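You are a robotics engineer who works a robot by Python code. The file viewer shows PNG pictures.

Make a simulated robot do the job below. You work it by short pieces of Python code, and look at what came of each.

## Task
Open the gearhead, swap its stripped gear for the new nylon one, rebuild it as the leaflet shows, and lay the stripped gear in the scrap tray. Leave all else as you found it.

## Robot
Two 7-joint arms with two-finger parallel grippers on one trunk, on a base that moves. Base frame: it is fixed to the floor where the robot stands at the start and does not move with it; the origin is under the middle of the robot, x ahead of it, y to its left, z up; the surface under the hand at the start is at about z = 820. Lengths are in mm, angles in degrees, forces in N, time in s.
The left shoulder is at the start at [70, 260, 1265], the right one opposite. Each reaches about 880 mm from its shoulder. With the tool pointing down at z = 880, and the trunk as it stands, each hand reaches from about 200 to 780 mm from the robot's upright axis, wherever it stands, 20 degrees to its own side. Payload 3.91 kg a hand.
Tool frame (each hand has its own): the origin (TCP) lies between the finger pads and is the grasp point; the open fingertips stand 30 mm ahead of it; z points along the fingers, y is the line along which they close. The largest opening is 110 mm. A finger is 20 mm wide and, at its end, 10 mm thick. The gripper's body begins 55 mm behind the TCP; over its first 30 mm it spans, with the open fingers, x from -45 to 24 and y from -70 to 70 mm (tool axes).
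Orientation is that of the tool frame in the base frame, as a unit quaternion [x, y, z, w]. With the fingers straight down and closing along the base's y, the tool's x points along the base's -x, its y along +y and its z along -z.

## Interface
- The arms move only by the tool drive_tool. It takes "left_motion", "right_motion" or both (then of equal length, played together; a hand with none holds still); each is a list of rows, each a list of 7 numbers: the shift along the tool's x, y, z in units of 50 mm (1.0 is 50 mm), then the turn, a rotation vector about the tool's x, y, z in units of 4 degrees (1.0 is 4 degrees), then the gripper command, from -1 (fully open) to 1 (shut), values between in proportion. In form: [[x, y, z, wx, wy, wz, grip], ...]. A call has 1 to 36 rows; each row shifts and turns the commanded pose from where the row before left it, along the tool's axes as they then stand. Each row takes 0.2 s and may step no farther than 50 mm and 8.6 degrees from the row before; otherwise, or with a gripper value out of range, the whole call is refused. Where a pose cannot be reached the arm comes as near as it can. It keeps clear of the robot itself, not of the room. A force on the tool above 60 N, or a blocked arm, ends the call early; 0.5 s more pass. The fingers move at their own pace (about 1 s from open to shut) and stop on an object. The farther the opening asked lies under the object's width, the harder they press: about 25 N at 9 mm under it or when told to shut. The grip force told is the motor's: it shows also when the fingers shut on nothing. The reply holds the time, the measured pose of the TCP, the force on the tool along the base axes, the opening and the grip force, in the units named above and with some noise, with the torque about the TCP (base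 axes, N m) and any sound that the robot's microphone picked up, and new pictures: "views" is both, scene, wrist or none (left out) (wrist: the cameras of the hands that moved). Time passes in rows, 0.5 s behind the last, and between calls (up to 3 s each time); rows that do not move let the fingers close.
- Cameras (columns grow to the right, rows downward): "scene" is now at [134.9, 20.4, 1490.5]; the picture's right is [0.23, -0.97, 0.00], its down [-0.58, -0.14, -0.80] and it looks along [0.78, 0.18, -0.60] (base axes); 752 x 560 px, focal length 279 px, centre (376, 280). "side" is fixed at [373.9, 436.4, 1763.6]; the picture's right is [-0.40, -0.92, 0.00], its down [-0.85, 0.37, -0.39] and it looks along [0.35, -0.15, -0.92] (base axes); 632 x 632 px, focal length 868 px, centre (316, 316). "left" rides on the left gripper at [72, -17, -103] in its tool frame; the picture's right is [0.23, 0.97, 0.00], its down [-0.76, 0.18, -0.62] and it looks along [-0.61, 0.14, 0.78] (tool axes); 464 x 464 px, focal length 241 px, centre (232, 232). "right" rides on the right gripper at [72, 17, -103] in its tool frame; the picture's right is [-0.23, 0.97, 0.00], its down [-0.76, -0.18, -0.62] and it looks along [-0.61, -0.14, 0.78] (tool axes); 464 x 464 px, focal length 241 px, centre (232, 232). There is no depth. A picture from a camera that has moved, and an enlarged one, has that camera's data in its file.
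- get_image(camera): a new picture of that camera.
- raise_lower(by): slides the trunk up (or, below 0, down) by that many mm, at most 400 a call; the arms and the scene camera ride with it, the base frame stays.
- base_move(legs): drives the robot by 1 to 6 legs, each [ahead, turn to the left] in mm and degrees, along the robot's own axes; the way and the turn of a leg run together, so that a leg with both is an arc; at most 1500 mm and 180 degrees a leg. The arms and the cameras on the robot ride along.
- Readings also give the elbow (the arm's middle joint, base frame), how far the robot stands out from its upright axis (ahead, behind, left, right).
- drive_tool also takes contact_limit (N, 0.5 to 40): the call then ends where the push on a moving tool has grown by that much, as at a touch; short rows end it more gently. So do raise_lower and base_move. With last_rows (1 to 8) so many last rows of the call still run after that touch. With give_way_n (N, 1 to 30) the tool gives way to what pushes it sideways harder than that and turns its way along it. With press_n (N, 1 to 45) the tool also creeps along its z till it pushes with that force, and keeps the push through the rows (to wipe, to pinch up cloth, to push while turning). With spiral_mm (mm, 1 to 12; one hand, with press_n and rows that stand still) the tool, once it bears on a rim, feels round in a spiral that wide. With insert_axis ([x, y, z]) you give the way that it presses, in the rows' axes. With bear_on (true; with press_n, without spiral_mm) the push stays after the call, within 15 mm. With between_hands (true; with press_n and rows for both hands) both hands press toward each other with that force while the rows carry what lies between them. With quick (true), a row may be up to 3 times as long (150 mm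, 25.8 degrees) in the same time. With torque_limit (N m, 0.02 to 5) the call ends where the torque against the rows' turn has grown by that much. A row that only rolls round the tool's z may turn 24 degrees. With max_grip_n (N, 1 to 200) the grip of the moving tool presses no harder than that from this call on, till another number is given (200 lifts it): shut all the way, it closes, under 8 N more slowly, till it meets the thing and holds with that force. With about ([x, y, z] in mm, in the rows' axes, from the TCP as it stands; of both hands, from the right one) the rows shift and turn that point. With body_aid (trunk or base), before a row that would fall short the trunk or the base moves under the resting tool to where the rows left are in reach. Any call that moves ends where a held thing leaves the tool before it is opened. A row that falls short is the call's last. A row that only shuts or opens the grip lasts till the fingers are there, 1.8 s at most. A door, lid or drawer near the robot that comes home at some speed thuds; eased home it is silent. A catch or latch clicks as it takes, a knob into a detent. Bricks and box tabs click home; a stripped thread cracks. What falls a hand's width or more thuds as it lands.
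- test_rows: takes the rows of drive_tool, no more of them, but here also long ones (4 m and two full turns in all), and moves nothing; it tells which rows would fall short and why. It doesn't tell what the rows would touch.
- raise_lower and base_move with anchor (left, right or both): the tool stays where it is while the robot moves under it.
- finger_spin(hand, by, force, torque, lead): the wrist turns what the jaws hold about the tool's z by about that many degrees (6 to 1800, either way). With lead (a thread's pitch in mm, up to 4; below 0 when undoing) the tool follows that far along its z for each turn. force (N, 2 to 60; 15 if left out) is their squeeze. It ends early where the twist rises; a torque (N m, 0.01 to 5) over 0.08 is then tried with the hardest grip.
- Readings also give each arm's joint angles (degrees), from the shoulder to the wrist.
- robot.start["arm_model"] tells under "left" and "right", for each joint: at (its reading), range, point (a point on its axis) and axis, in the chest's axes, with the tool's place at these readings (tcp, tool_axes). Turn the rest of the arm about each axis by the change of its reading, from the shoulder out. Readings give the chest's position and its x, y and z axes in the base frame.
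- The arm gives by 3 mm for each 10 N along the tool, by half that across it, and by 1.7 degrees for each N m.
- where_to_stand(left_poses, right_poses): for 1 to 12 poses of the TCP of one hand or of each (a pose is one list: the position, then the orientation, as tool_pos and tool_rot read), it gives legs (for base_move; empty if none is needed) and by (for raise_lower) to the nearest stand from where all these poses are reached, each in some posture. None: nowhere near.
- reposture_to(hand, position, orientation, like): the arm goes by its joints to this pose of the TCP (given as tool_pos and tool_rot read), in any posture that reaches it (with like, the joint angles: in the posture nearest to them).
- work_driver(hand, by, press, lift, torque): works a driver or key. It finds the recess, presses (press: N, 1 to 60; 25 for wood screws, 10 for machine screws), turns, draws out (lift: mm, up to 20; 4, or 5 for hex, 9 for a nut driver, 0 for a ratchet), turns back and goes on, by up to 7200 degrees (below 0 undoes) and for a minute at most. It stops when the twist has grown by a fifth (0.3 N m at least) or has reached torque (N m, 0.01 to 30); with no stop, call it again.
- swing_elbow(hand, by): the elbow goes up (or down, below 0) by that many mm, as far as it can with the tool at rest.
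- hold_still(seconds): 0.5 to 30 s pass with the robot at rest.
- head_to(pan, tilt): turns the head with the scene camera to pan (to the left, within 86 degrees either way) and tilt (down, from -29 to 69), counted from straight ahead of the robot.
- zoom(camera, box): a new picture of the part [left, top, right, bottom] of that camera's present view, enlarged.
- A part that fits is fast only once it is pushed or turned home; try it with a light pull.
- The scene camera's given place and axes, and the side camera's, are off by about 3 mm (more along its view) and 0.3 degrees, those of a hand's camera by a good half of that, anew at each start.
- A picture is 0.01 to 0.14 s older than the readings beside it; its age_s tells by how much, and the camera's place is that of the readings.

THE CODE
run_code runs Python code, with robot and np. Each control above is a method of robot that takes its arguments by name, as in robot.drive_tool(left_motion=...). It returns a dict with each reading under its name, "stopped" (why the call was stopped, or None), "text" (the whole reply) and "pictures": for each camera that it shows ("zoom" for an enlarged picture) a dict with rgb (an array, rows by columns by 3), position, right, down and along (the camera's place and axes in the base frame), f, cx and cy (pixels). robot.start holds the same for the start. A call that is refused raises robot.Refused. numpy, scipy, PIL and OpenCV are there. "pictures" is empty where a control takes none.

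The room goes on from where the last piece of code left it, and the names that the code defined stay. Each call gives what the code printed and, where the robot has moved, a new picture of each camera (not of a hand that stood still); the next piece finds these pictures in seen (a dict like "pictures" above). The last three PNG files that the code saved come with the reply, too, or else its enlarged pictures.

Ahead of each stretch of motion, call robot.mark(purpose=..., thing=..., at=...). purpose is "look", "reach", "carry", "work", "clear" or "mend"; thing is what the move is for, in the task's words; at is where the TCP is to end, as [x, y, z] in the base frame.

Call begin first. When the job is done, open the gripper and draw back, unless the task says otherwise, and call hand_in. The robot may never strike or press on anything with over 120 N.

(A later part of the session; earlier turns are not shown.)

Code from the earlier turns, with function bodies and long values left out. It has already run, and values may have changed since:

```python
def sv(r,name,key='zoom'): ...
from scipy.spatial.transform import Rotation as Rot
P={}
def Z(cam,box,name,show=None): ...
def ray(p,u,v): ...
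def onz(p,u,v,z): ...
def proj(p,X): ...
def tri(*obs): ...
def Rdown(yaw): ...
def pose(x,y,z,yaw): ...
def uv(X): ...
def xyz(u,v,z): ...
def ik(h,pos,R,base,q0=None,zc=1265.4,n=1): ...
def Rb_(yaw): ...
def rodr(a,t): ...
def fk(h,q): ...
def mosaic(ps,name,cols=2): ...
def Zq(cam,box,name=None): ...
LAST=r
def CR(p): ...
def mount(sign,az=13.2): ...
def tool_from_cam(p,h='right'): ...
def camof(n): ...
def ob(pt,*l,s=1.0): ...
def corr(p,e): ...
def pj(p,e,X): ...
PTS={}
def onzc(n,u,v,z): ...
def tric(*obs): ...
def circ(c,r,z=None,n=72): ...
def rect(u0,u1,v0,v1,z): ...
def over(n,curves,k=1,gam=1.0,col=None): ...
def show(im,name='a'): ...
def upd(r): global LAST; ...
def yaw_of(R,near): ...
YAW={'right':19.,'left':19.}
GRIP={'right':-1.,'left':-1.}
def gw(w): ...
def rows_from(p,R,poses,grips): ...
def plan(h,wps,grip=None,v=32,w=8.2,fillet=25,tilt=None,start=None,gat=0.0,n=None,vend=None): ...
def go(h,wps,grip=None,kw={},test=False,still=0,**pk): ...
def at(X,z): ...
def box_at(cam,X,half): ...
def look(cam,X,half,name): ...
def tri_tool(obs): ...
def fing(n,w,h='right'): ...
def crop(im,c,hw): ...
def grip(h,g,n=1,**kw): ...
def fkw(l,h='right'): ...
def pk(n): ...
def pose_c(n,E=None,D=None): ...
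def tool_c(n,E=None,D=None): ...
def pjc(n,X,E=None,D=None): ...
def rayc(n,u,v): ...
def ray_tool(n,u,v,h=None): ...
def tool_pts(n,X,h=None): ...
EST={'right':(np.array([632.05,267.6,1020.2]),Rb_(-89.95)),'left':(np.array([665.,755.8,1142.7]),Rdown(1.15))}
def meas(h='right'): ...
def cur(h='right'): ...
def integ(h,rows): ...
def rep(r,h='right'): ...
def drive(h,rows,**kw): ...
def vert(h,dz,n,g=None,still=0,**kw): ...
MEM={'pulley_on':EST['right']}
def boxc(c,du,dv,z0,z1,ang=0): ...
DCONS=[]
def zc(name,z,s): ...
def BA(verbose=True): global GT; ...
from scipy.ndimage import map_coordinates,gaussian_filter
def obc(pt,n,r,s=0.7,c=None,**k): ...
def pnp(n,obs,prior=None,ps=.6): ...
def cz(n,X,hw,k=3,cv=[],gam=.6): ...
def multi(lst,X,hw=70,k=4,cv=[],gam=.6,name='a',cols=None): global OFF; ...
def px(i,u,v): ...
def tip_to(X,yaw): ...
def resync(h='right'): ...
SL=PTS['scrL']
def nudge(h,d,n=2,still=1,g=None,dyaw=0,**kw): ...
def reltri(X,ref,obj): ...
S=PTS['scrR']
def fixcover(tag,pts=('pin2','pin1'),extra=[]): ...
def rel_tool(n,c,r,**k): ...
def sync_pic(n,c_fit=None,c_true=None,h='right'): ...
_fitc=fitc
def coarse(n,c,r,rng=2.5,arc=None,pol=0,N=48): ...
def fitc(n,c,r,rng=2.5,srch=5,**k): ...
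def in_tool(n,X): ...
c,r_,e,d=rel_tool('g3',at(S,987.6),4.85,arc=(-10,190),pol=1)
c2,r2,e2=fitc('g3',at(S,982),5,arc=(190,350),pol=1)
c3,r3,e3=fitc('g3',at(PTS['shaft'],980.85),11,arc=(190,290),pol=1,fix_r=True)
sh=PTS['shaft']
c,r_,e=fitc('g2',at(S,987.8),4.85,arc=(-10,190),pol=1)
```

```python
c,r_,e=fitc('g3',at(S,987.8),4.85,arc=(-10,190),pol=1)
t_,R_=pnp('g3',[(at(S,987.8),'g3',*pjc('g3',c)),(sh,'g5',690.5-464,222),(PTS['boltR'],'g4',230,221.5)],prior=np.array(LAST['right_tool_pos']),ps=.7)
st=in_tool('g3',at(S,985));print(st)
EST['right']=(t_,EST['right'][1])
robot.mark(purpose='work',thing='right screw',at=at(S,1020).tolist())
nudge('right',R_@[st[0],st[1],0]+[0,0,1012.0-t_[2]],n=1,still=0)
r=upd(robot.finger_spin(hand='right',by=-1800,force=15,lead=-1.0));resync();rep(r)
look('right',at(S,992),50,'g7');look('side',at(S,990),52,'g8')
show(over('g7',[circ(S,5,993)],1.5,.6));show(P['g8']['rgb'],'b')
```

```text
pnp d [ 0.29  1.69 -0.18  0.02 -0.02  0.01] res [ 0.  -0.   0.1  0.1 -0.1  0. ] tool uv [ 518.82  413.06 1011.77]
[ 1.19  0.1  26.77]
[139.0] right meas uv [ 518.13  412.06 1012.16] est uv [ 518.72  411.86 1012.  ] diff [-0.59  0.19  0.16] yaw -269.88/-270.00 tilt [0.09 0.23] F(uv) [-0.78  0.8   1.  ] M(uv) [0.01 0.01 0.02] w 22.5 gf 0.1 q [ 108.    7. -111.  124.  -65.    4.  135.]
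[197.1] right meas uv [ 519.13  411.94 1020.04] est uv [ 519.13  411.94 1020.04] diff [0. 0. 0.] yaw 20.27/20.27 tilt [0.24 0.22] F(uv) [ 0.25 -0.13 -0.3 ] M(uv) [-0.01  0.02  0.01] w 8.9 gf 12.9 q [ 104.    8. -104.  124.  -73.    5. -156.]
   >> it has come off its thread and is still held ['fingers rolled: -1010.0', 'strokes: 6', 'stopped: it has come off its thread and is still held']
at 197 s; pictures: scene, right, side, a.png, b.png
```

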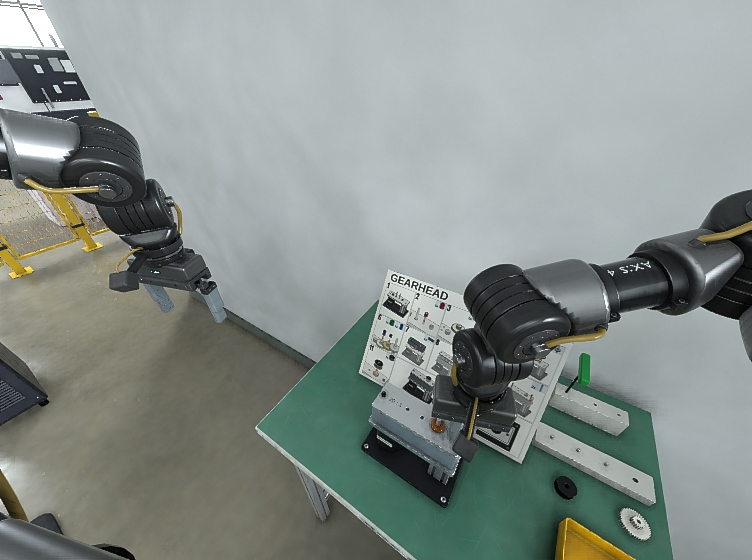

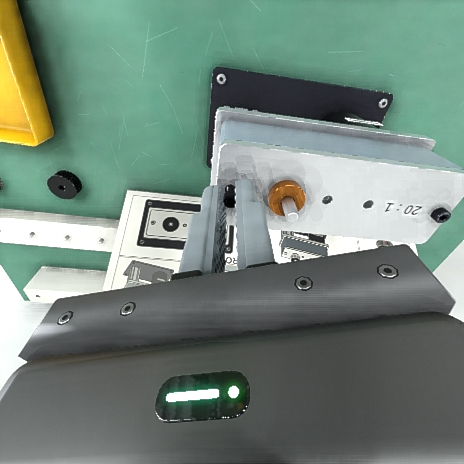

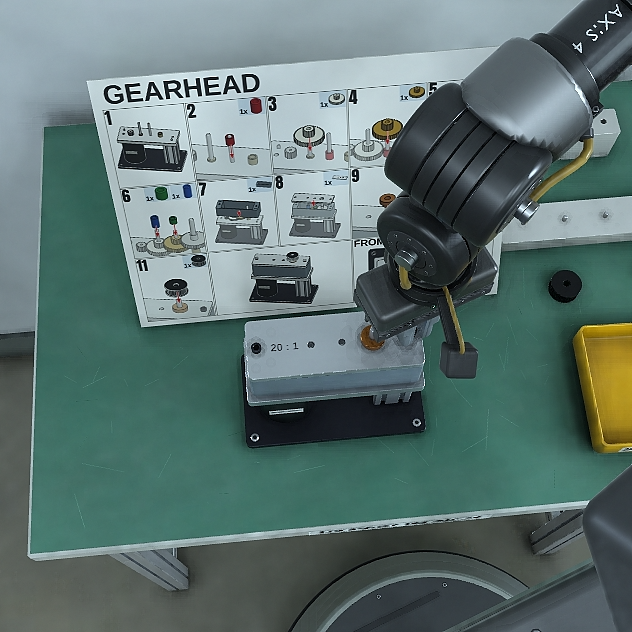

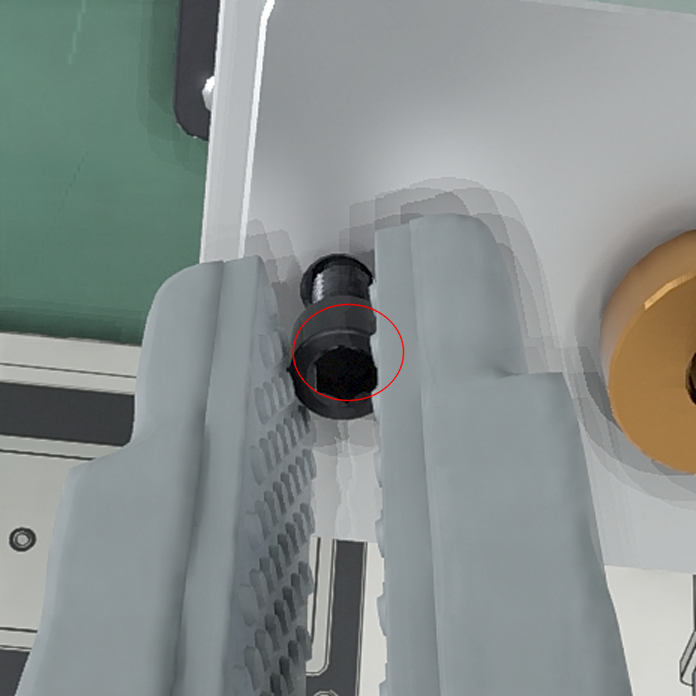

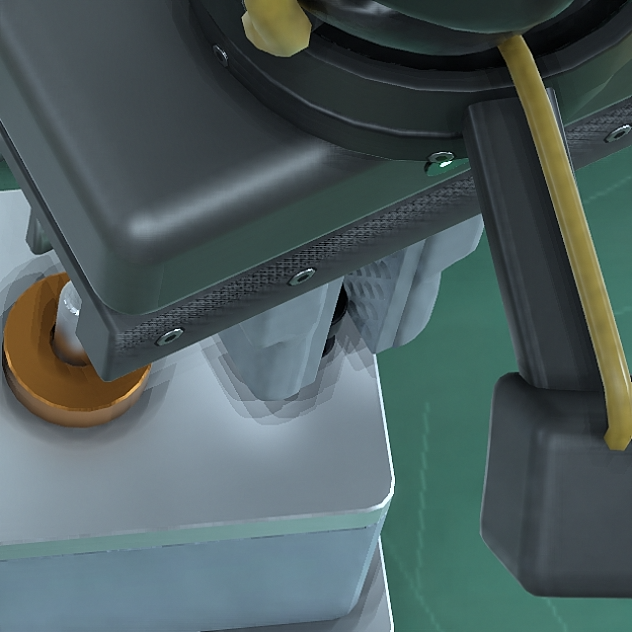

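```python
MEM['scrR_out']=EST['right']
h2=PTS['hole2']
robot.mark(purpose='carry',thing='right screw',at=at(h2,907).tolist())
GRIP['right']=1.0
r=vert('right',60,10,contact_limit=8)
if not r['stopped']:
    wp=[(xyz(620,230,1085),-35),(xyz(775,125,1020),-90),(at(h2,992),-90),(at(h2,962),-90)]
    go('right',wp,test=True,fillet=[60,40,12])
    go('right',wp,fillet=[60,40,12],still=1)
    X=at(h2,876)
    look('side',X,52,'h1');look('scene',X,62,'h2');look('right',X,39,'h3')
    multi(['h1','h2','h3'],X,80,3,[h2,h2+[0,0,7]])
```

```text
[199.9] right meas uv [ 518.12  411.4  1079.77] est uv [ 519.13  411.94 1080.04] diff [-1.02 -0.54 -0.26] yaw 20.25/20.27 tilt [0.22 0.14] F(uv) [ 0.92  0.4  -0.3 ] M(uv) [ 0.02 -0.03 -0.02] w 8.9 gf 13.6 q [ 113.   10. -101.  126.  -70.   14. -155.]
18 every row is in reach
[204.1] right meas uv [818.23 122.9  962.  ] est uv [818.74 121.91 962.  ] diff [-0.51  0.99  0.  ] yaw -90.13/-90.00 tilt [-0.15 -0.17] F(uv) [ 0.28 -0.22  0.2 ] M(uv) [ 0.    0.   -0.01] w 8.9 gf 14.1 q [ 103.   43. -126.   80.  -64.   14. -124.]
at 204 s; pictures: scene, right, side, a.png
```

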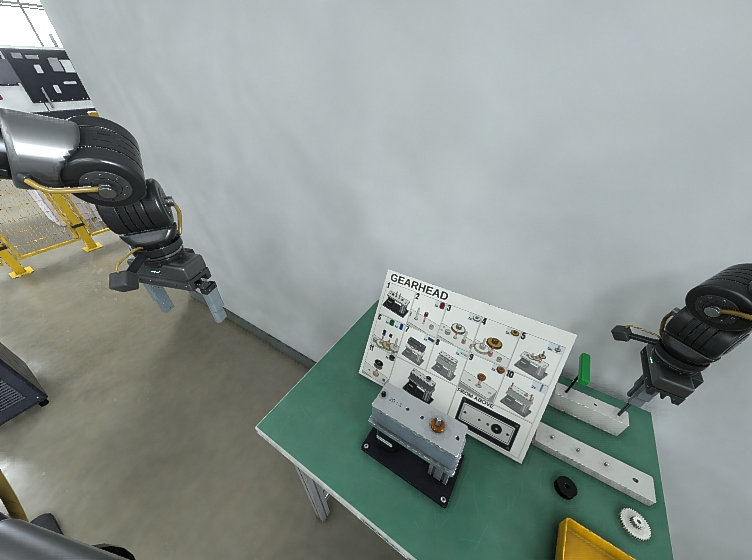

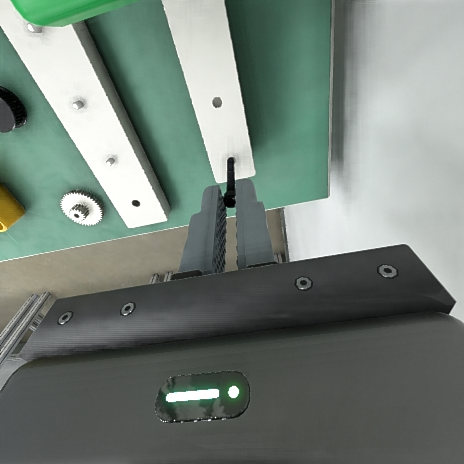

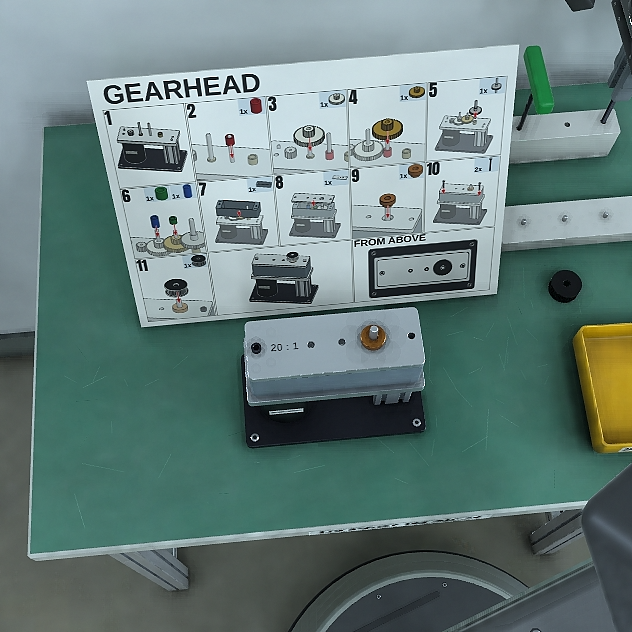

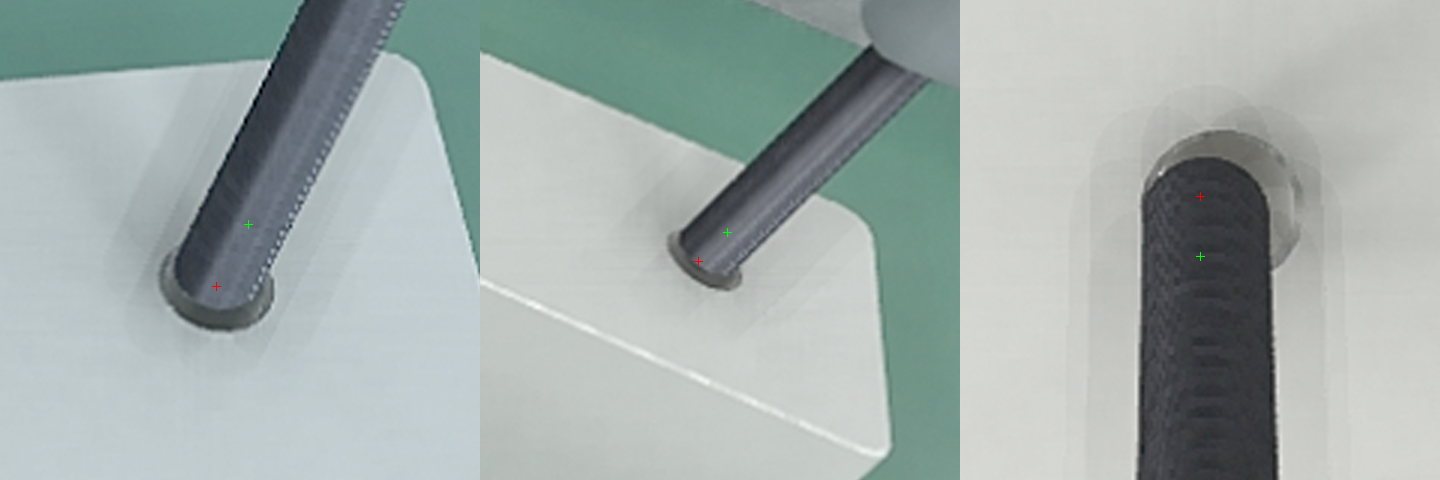

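```python
d=reltri(h2,[(217,287),(704,260),(1222,205)],[(222,274),(710,253),(1205,214)])
print('tip below TCP',meas()[0][2]-(h2[2]+d[2]))
nudge('right',at(-d,0),n=1,still=0)
r=vert('right',-6,4,contact_limit=3)
if not r['stopped']: r=vert('right',-46,12,contact_limit=3)
```

```text
rel [-0.65  0.55  2.37] [0.06, 0.12, 0.13]
tip below TCP 88.82676405290567
[204.5] right meas uv [819.05 121.86 961.78] est uv [819.39 121.36 962.  ] diff [-0.34  0.5  -0.22] yaw -90.12/-90.00 tilt [-0.07 -0.17] F(uv) [-0.22  0.03  0.1 ] M(uv) [-0.   -0.02  0.  ] w 8.9 gf 13.0 q [ 103.   43. -126.   79.  -64.   14. -124.]
[205.8] right meas uv [819.21 121.15 956.39] est uv [819.39 121.36 956.  ] diff [-0.18 -0.21  0.39] yaw -90.14/-90.00 tilt [-0.17 -0.21] F(uv) [-0.04 -1.17 -0.5 ] M(uv) [ 0.   -0.01 -0.02] w 8.9 gf 13.8 q [ 101.   44. -124.   79.  -66.   12. -126.]
[209.0] right meas uv [819.63 121.38 912.83] est uv [819.63 121.38 912.83] diff [0. 0. 0.] yaw -90.12/-90.12 tilt [-0.1  -0.21] F(uv) [-0.29 -0.41  0.4 ] M(uv) [0.   0.03 0.01] w 8.9 gf 13.8 q [  96.   43. -124.   76.  -62.   11. -126.]
   >> stopped in row 12 (right hand): the force on the tool changed by as much as was asked; the commanded pose now lies on the row's line, as far along as the tool got ["stopped in row 12 (right hand): the force on the tool changed by as much as was asked; the commanded pose now lies on the row's line, as far along as the tool got"]
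at 209 s; pictures: scene, right, side
```

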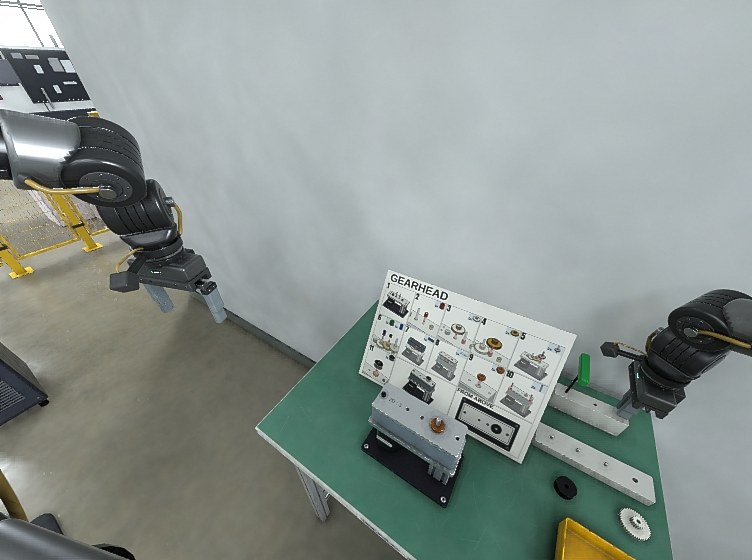

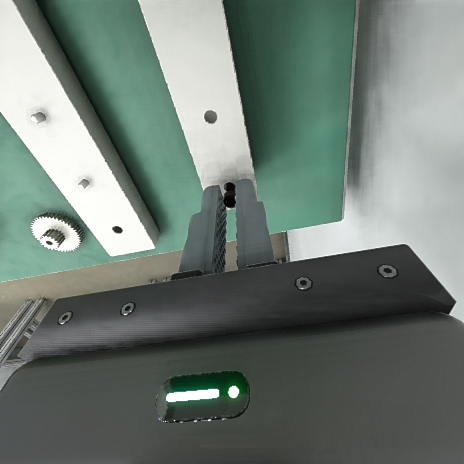

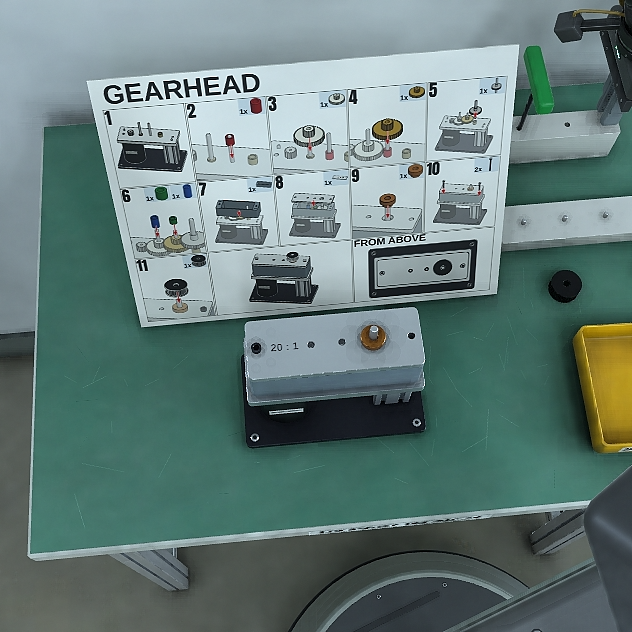

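```python
MEM['scrR_park']=EST['right']
for k in('hole1','shafthole','peg2','peg3','newgear'): look('right',PTS[k],39,'i_'+k)
a=obc('hole1','i_hole1',3.5,pol=1);b=obc('shafthole','i_shafthole',4.6,pol=1)
mosaic([over('i_hole1',[a]),over('i_shafthole',[b]),over('i_peg2',[PTS['peg2']]),over('i_peg3',[PTS['peg3']]),over('i_newgear',[PTS['newgear']])],'a.png',3)
robot.mark(purpose='clear',thing='right screw',at=at(h2,960).tolist())
grip('right',gw(22))
p0=EST['right'][0]
robot.mark(purpose='reach',thing='left screw',at=at(SL,1012).tolist())
wp=[(at(p0,965),-90),(xyz(720,130,1030),-100),(xyz(560,290,1075),-180),(at(SL,1065),-270),(at(SL,1026),-270)]
go('right',wp,fillet=[20,50,60,15],still=1)
look('right',at(SL,988),39,'g9');look('right',PTS['pin1'],39,'g10');look('right',PTS['pin2'],39,'g11')
mosaic([over('g9',[circ(SL,5,987.6)],gam=.6),over('g10',[PTS['pin1']]),over('g11',[PTS['pin2']])],'b.png',3)
```

```text
hole1 i_hole1 uv [818.47 166.36 870.81] r 3.62 e 0.06
shafthole i_shafthole uv [704.66  86.94 841.13] r 4.41 e 0.02
[209.6] right meas uv [819.77 121.57 912.59] est uv [819.63 121.38 912.83] diff [ 0.14  0.19 -0.24] yaw -90.11/-90.12 tilt [-0.13 -0.16] F(uv) [-0.25  0.44 -0.4 ] M(uv) [0.03 0.02 0.01] w 21.5 gf 0.1 q [  96.   43. -124.   76.  -62.   11. -126.]
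[216.4] right meas uv [ 518.02  560.78 1026.65] est uv [ 518.46  561.88 1026.  ] diff [-0.44 -1.1   0.65] yaw -269.92/-270.00 tilt [0.05 0.28] F(uv) [-0.09  0.29  0.2 ] M(uv) [ 0.01 -0.02  0.  ] w 21.5 gf 0.0 q [ 106.  -12. -106.   93.  -70.   15.  124.]
at 216 s; pictures: scene, right, side, a.png, b.png
```

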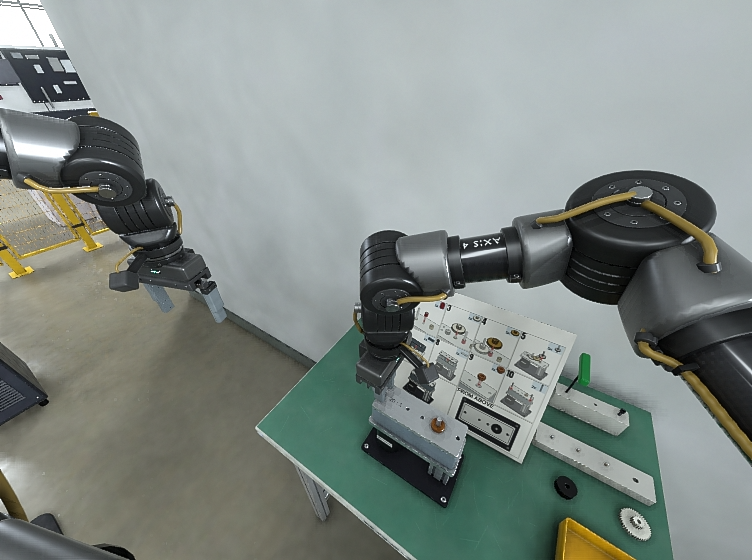

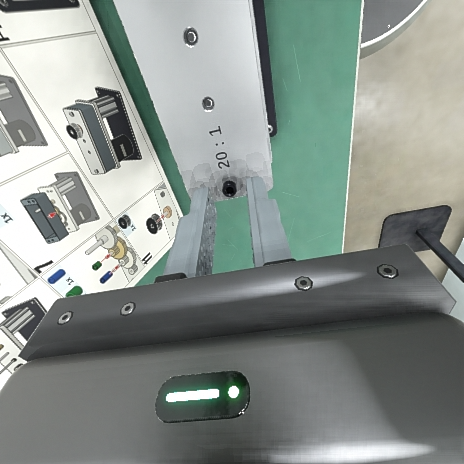

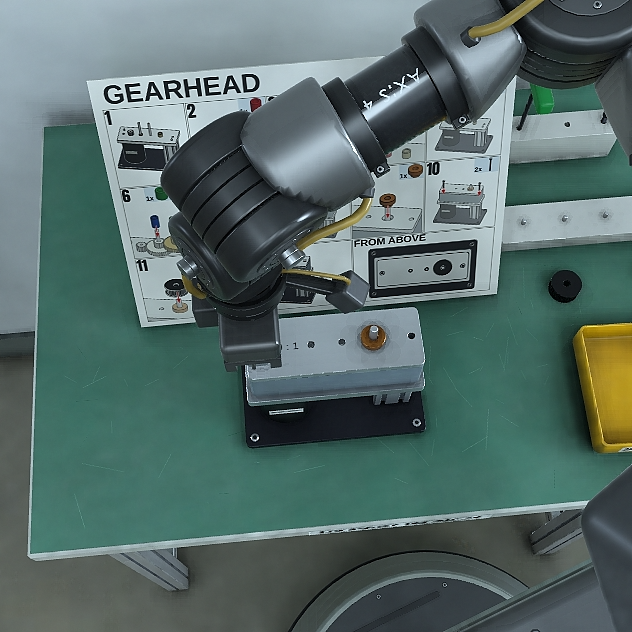

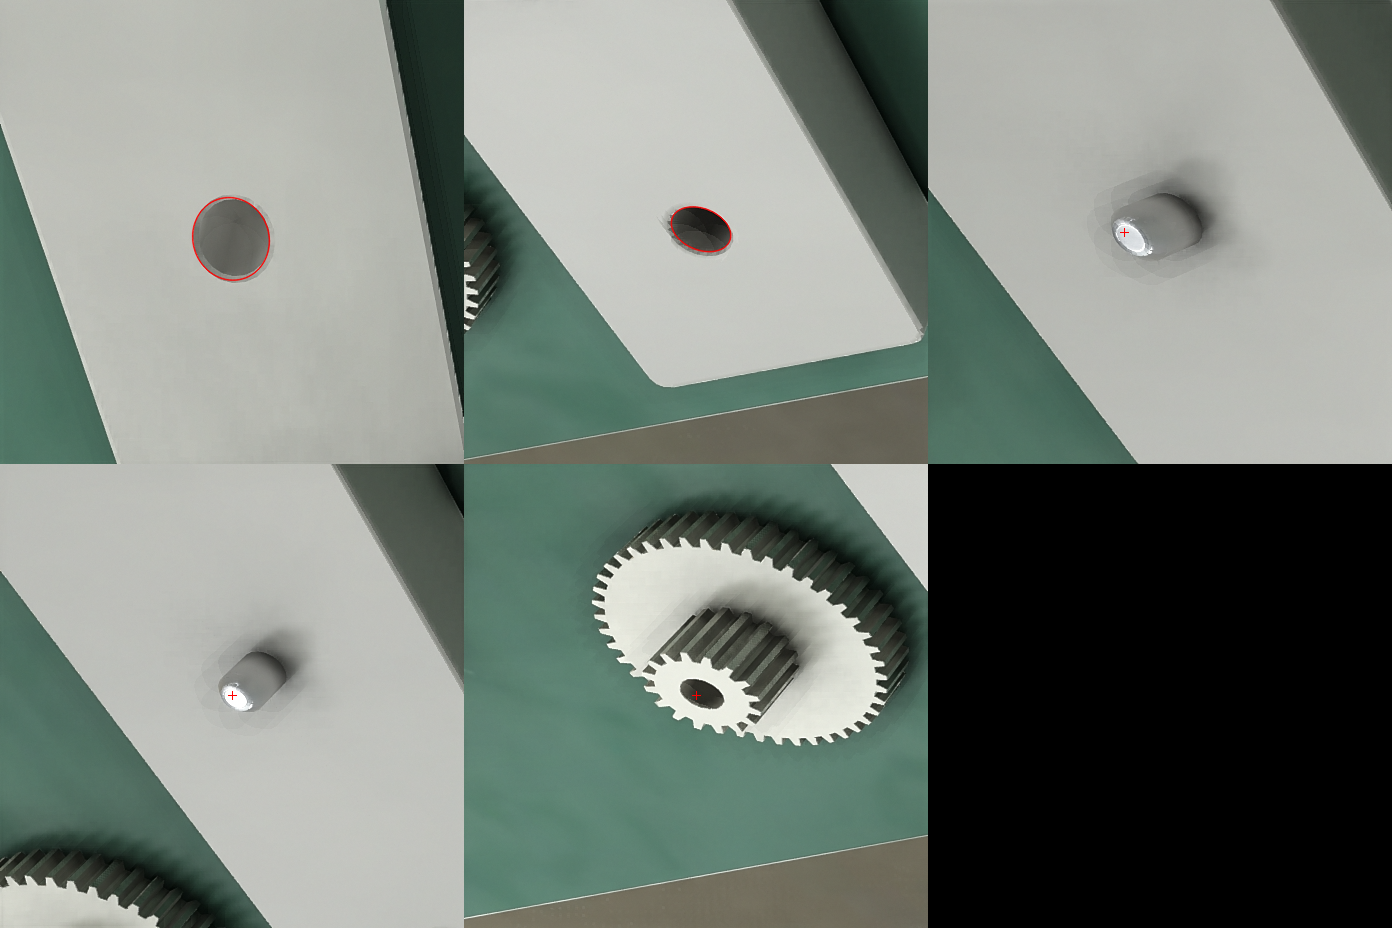

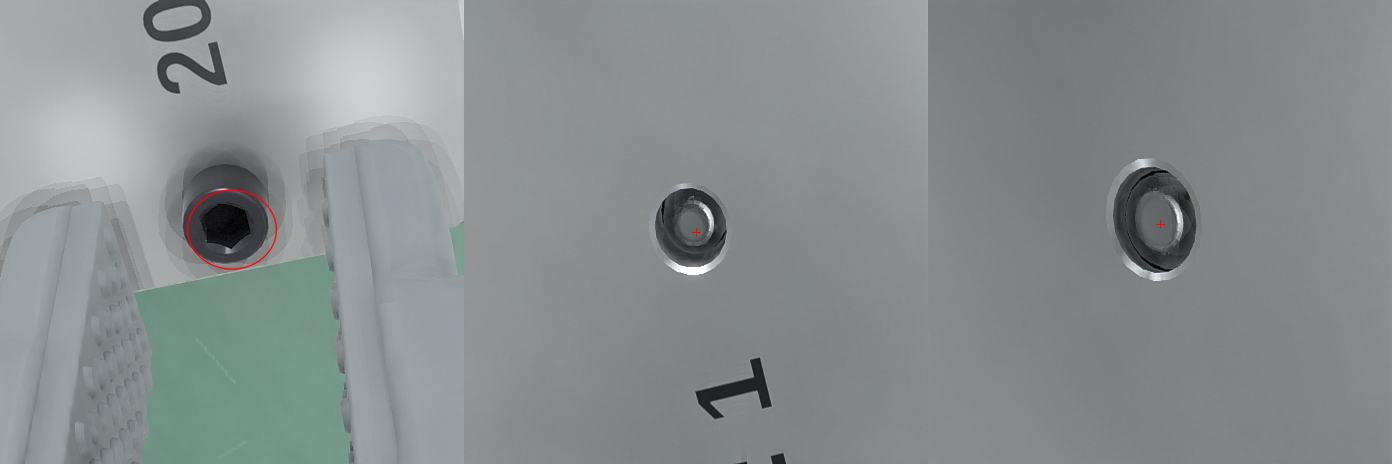

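```python
ob('peg2',('i_peg2',1131-928,238));ob('peg3',('i_peg3',235,698-464));ob('newgear',('i_newgear',702-464,693-464))
DCONS.append(('i_peg2',np.array(P['i_peg2']['read']['right_tool_pos']),np.array([.7,.7,.7])))
c,r_,e=fitc('g9',at(SL,987.55),4.85,arc=(-10,190),pol=1)
t_,R_=pnp('g9',[(at(SL,987.55),'g9',*pjc('g9',c)),(PTS['pin1'],'g10',689-464,229),(PTS['pin2'],'g11',1153.5-928,219.5)],prior=np.array(LAST['right_tool_pos']),ps=.7)
EST['right']=(t_,meas()[1])
tl=np.degrees((EST['right'][1]*Rb_(-270).inv()).as_rotvec())*[1,1,0]
go('right',[(at(SL,1012.0)-(Rot.from_rotvec(np.radians(tl)).apply([0,0,-27])-[0,0,-27]),-270)],v=8,tilt=tl,still=0)
look('right',at(SL,988),39,'g12');c,r_,e=fitc('g12',at(SL,987.55),4.85,arc=(-10,190),pol=1);st=in_tool('g12',c);print(st,uv(c))
show(over('g12',[circ(c,r_)],1,.6))
if np.abs(st[:2]).max()<0.9:
    robot.mark(purpose='work',thing='left screw',at=at(SL,1020).tolist())
    r=upd(robot.finger_spin(hand='right',by=-1800,force=15,lead=-1.0));resync();rep(r)
```

```text
pnp d [-0.39  0.5   0.46  0.02  0.01  0.05] res [ 0.4  0.4  0.7 -1.2 -0.8  0.6] tool uv [ 517.61  560.77 1026.67]
[217.6] right meas uv [ 518.45  561.41 1012.02] est uv [ 518.59  561.9  1012.  ] diff [-0.14 -0.48  0.02] yaw -269.84/-270.00 tilt [0.11 0.33] F(uv) [-1.08 -0.56  1.3 ] M(uv) [-0.   -0.02  0.  ] w 21.5 gf 0.0 q [ 104.  -12. -107.   92.  -69.   13.  124.]
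[ 0.43  0.43 24.59] [518.81 560.91 987.55]
[282.5] right meas uv [ 518.41  563.27 1015.4 ] est uv [ 518.41  563.27 1015.4 ] diff [0. 0. 0.] yaw -109.57/-109.57 tilt [-0.82  0.18] F(uv) [ 1.17 -0.36  0.4 ] M(uv) [-0.06 -0.01  0.  ] w 15.3 gf 0.1 q [ 107.  -14. -110.   92.  -65.   16.  -35.]
   >> None ['fingers rolled: -880.0', 'strokes: 7']
at 283 s; pictures: scene, right, side, a.png
```

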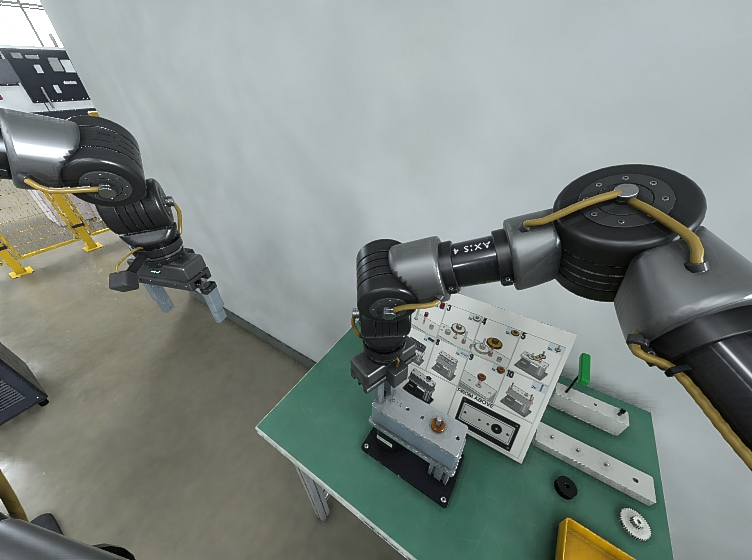

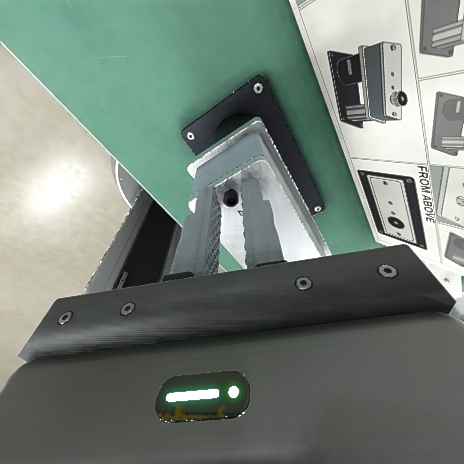

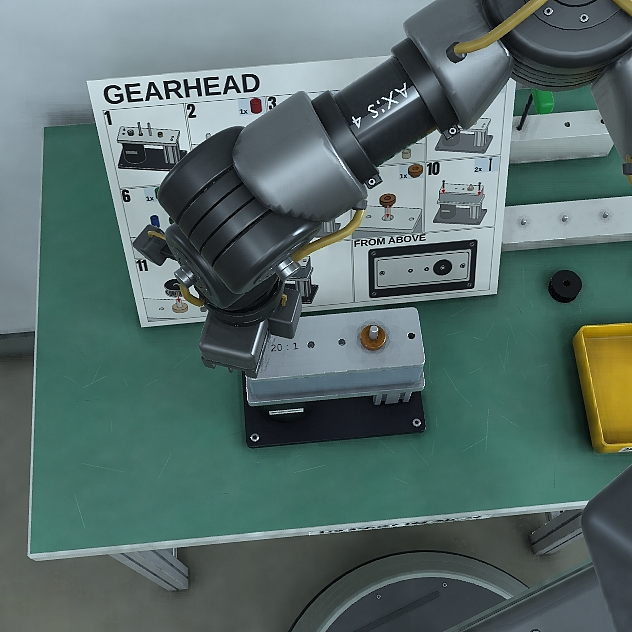

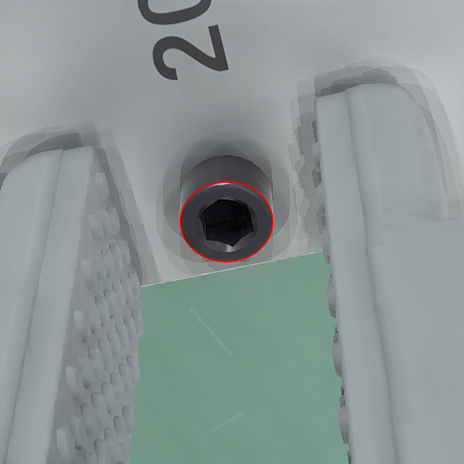

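```python
look('right',at(SL,990),39,'g13');look('right',PTS['boltL'],39,'g14')
c,r_,e=fitc('g13',at(SL,990.0),4.85,arc=(-10,190),pol=1,rng=3.5);st=in_tool('g13',c);print(st,uv(c),r_,e)
mosaic([over('g13',[circ(c,r_),circ(SL,5,984)],gam=.6),over('g14',[PTS['boltL']])],'a.png')
```

```text
[-0.94  0.   25.62] [518.05 561.68 990.  ] 4.857914356035661 0.025990763718380272
at 283 s; pictures: a.png
```

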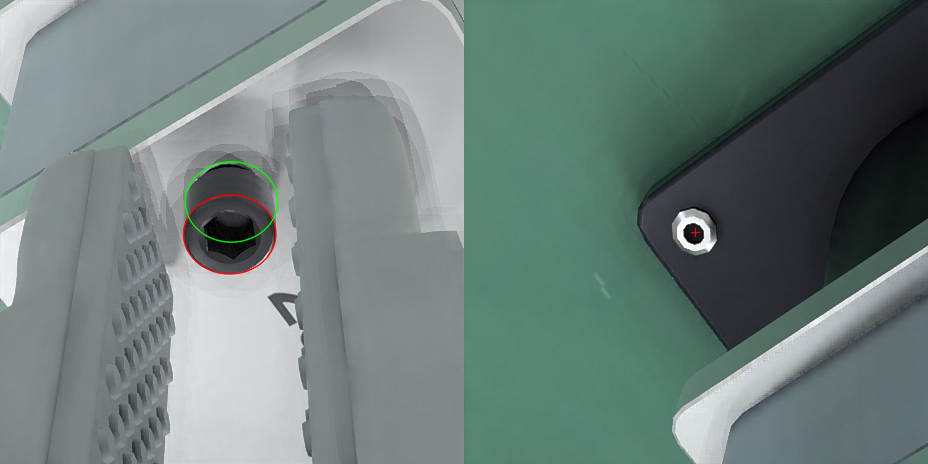

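```python
sync_pic('g13')
go('right',[(at(c,1014.4),YAW['right'])],n=2)
r=upd(robot.finger_spin(hand='right',by=-900,force=15,lead=-1.0));resync();rep(r)
```

```text
[283.3] right meas uv [ 519.45  560.8  1013.98] est uv [ 518.05  561.68 1014.4 ] diff [ 1.4  -0.88 -0.42] yaw -109.72/-109.57 tilt [ 0.17 -0.01] F(uv) [ 0.63 -0.01 -0.3 ] M(uv) [ 0.01 -0.02 -0.03] w 21.5 gf 0.0 q [ 107.  -12. -110.   94.  -65.   15.  -35.]
[303.6] right meas uv [ 518.93  561.98 1019.69] est uv [ 518.93  561.98 1019.69] diff [0. 0. 0.] yaw 20.09/20.09 tilt [-0.21 -0.01] F(uv) [-0.54  0.04 -0.4 ] M(uv) [-0.04  0.02  0.03] w 8.8 gf 17.5 q [ 116.  -16. -122.   96.  -49.   22. -158.]
   >> it has come off its thread and is still held ['fingers rolled: -310.0', 'strokes: 4', 'stopped: it has come off its thread and is still held']
at 304 s; pictures: scene, right, side
```

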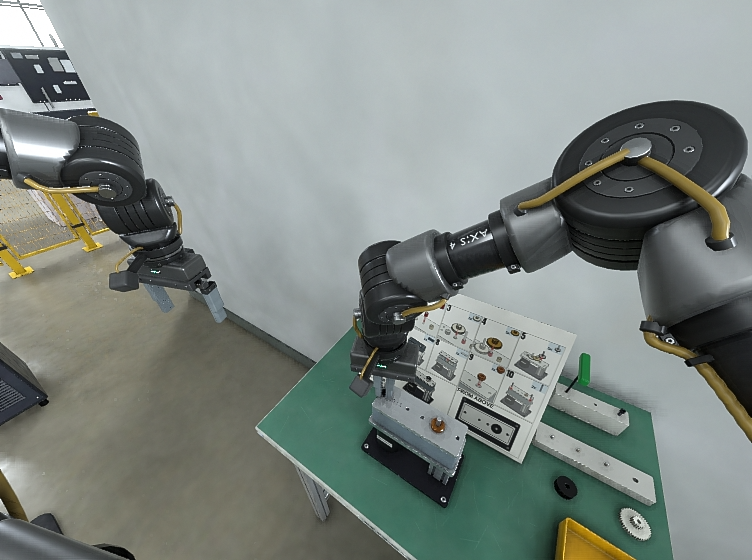

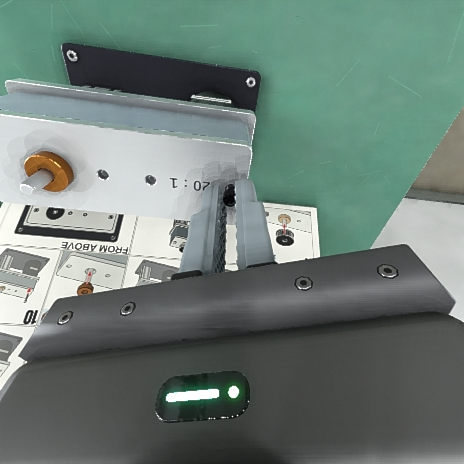

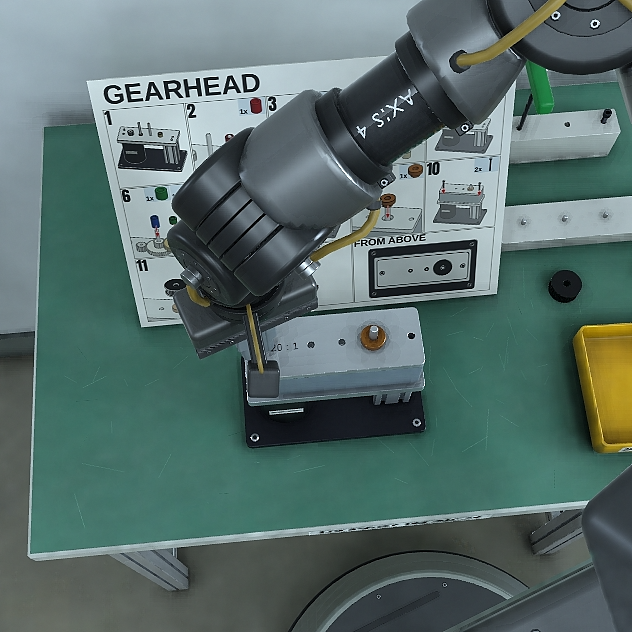

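```python
h1=PTS['hole1']
robot.mark(purpose='carry',thing='left screw',at=at(h1,913).tolist())
GRIP['right']=1.0
r=vert('right',58,10,contact_limit=8)
if not r['stopped']:
    p0=EST['right'][0]
    wp=[(at(p0,1118),15),(xyz(560,330,1118),-20),(xyz(640,210,1085),-50),(xyz(785,150,1020),-90),(at(h1,995),-90),(at(h1,965),-90)]
    go('right',wp,test=True,fillet=[20,60,60,30,12])
    go('right',wp,fillet=[20,60,60,30,12],still=1)
    X=at(h1,876)
    look('side',X,52,'h4');look('scene',X,62,'h5');look('right',X,39,'h6')
    multi(['h4','h5','h6'],X,80,3,[h1,h1+[0,0,5]])
```

```text
[306.5] right meas uv [ 520.08  562.44 1077.41] est uv [ 518.93  561.98 1077.69] diff [ 1.14  0.46 -0.28] yaw 20.10/20.09 tilt [-0.23 -0.03] F(uv) [-0.32  0.    0.3 ] M(uv) [-0.   -0.05  0.  ] w 8.8 gf 17.8 q [ 123.  -14. -118.   96.  -51.   28. -158.]
23 every row is in reach
[311.6] right meas uv [820.53 167.97 964.87] est uv [818.74 166.96 965.  ] diff [ 1.8   1.01 -0.13] yaw -90.08/-90.00 tilt [0.13 0.17] F(uv) [0.41 0.03 0.1 ] M(uv) [ 0.03 -0.01  0.  ] w 8.8 gf 17.4 q [ 103.   38. -126.   78.  -64.   15. -120.]
at 312 s; pictures: scene, right, side, a.png
```

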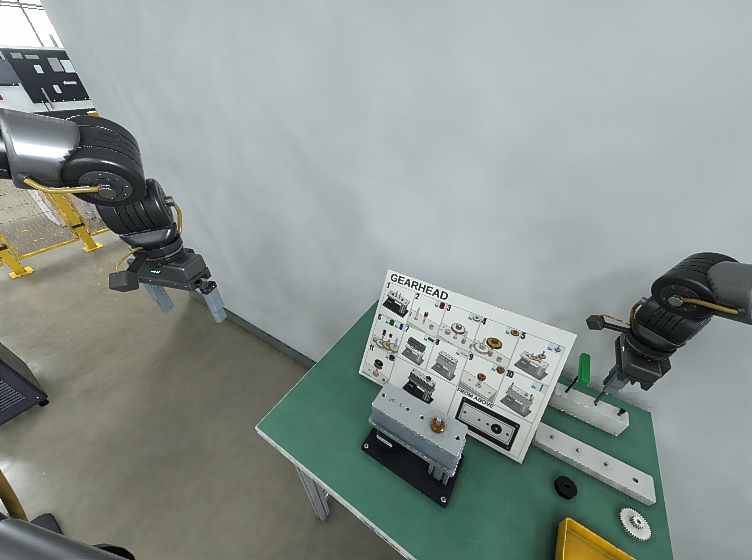

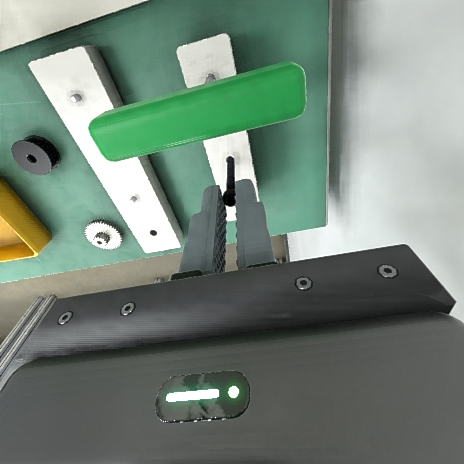

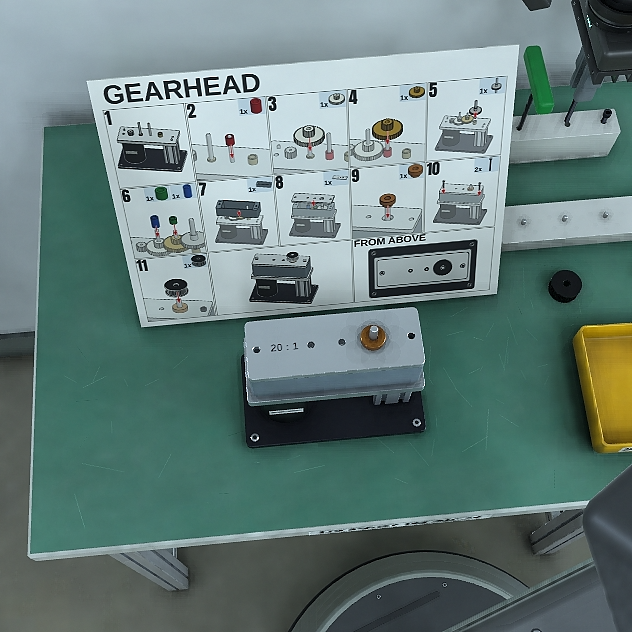

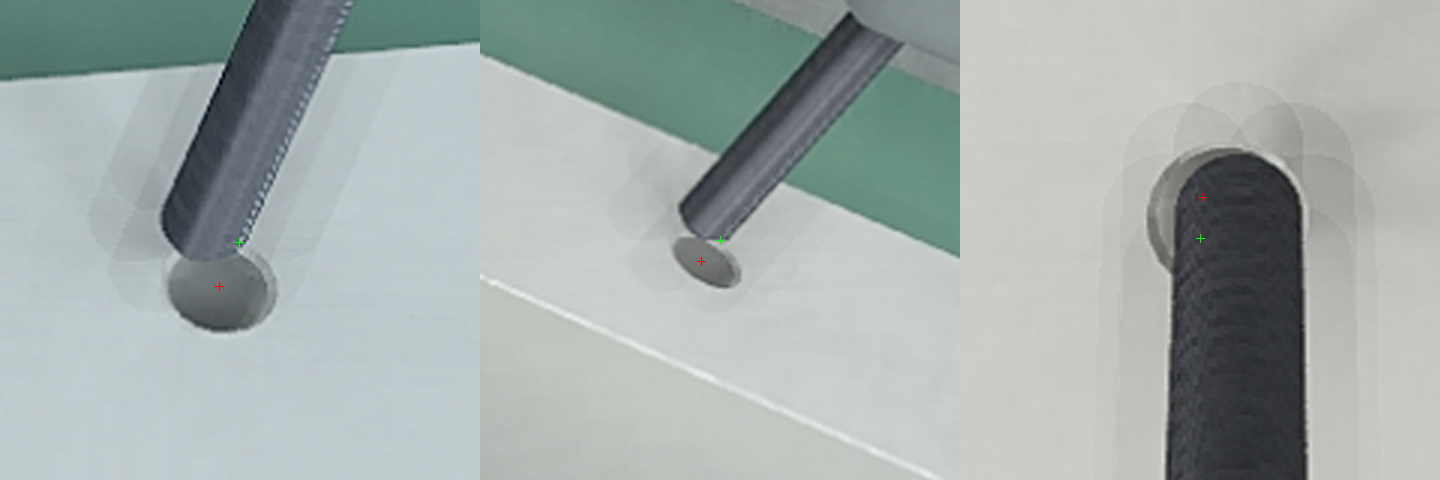

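```python
d=reltri(h1,[(220,287),(707,260),(1226,221)],[(206,225),(709,215),(1238,210)])
print('tip below TCP',meas()[0][2]-(h1[2]+d[2]))
nudge('right',-d+[0,0,2.5],n=2,still=0)
r=vert('right',-6,4,contact_limit=3)
if not r['stopped']: r=vert('right',-46,12,contact_limit=3)
```

```text
rel [1.22 2.47 6.15] [0.32, 0.33, 0.26]
tip below TCP 87.90954459672662
[312.3] right meas uv [818.36 165.8  961.77] est uv [817.52 164.49 961.35] diff [0.84 1.31 0.42] yaw -90.01/-90.00 tilt [0.1  0.08] F(uv) [-0.03  0.1  -0.2 ] M(uv) [-0.01 -0.   -0.01] w 8.8 gf 17.0 q [ 102.   38. -126.   79.  -64.   15. -120.]
[313.6] right meas uv [818.06 164.89 954.95] est uv [817.52 164.49 955.35] diff [ 0.54  0.4  -0.4 ] yaw -90.08/-90.00 tilt [0.14 0.11] F(uv) [-0.32 -0.31 -0.6 ] M(uv) [-0.02 -0.03  0.  ] w 8.8 gf 17.9 q [ 102.   38. -126.   79.  -63.   14. -120.]
[316.7] right meas uv [818.54 165.1  912.44] est uv [818.54 165.1  912.44] diff [0. 0. 0.] yaw -90.07/-90.07 tilt [0.17 0.11] F(uv) [0.06 0.13 0.3 ] M(uv) [ 0.01 -0.02  0.02] w 8.8 gf 17.8 q [  95.   38. -123.   75.  -62.   12. -122.]
   >> stopped in row 12 (right hand): the force on the tool changed by as much as was asked; the commanded pose now lies on the row's line, as far along as the tool got ["stopped in row 12 (right hand): the force on the tool changed by as much as was asked; the commanded pose now lies on the row's line, as far along as the tool got"]
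at 317 s; pictures: scene, right, side
```

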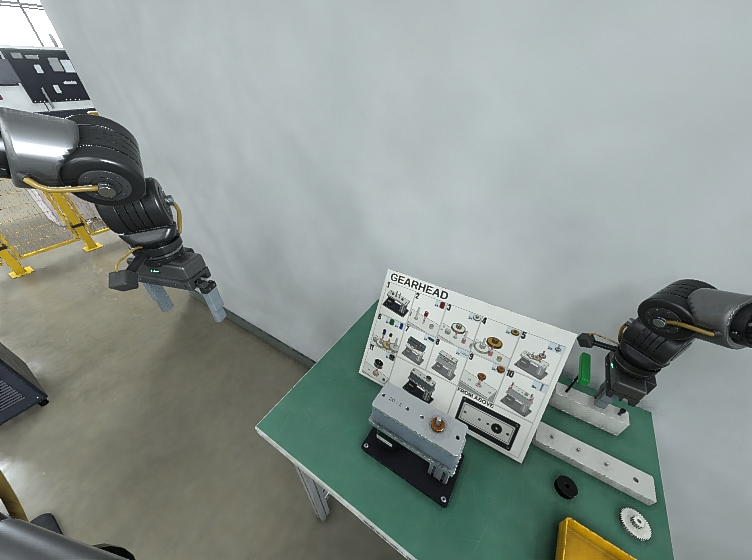

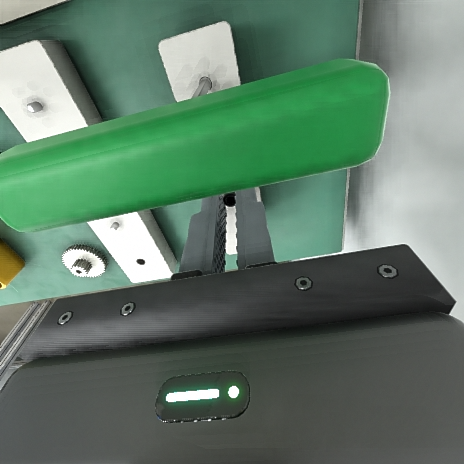

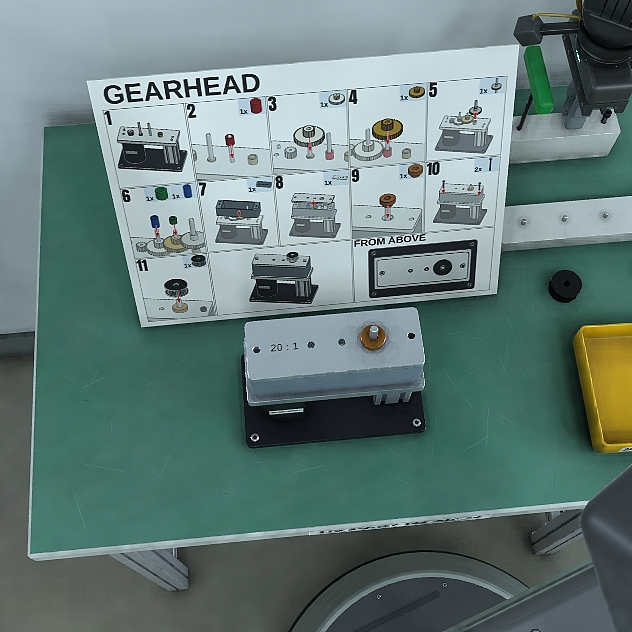

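```python
MEM['scrL_park']=EST['right']
look('side',at(PTS['pin1'],980),52,'cov0a');look('side',at(sh,980),52,'cov0b')
robot.mark(purpose='clear',thing='left screw',at=at(h1,965).tolist())
grip('right',gw(22))
p0=EST['right'][0];sh=PTS['shaft']
robot.mark(purpose='reach',thing='bushing',at=at(sh,1012).tolist())
wp=[(at(p0,975),-90),(xyz(740,140,1035),-95),(xyz(560,280,1075),-180),(at(sh,1065),-270),(at(sh,1026),-270)]
go('right',wp,fillet=[20,50,60,15],still=1,grip=gw(36),gat=.3,kw=dict(max_grip_n=200))
look('right',at(sh,992),45,'m1');look('right',at(S,981),39,'m2');look('right',PTS['boltR'],39,'m3')
mosaic([over('m1',[circ(sh,11.75,987.3),circ(sh,11.75,980.85),circ(sh,3)],gam=.7),over('m2',[circ(S,3.5,980.85)]),over('m3',[PTS['boltR']])],'a.png',3)
```

```text
[317.2] right meas uv [818.67 165.14 912.2 ] est uv [818.54 165.1  912.44] diff [ 0.13  0.04 -0.25] yaw -90.11/-90.07 tilt [0.17 0.11] F(uv) [0. 0. 0.] M(uv) [-0.03  0.    0.01] w 21.8 gf 0.1 q [  95.   38. -123.   75.  -62.   12. -122.]
[323.8] right meas uv [ 516.92  448.82 1027.  ] est uv [ 518.71  449.25 1026.  ] diff [-1.79 -0.43  1.  ] yaw -270.32/-270.00 tilt [-0.28 -0.18] F(uv) [ 0.06 -0.19 -0.5 ] M(uv) [-0.02 -0.01  0.  ] w 35.4 gf 0.0 q [ 109.    2. -109.  118.  -66.    8.  134.]
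at 324 s; pictures: scene, right, side, a.png
```

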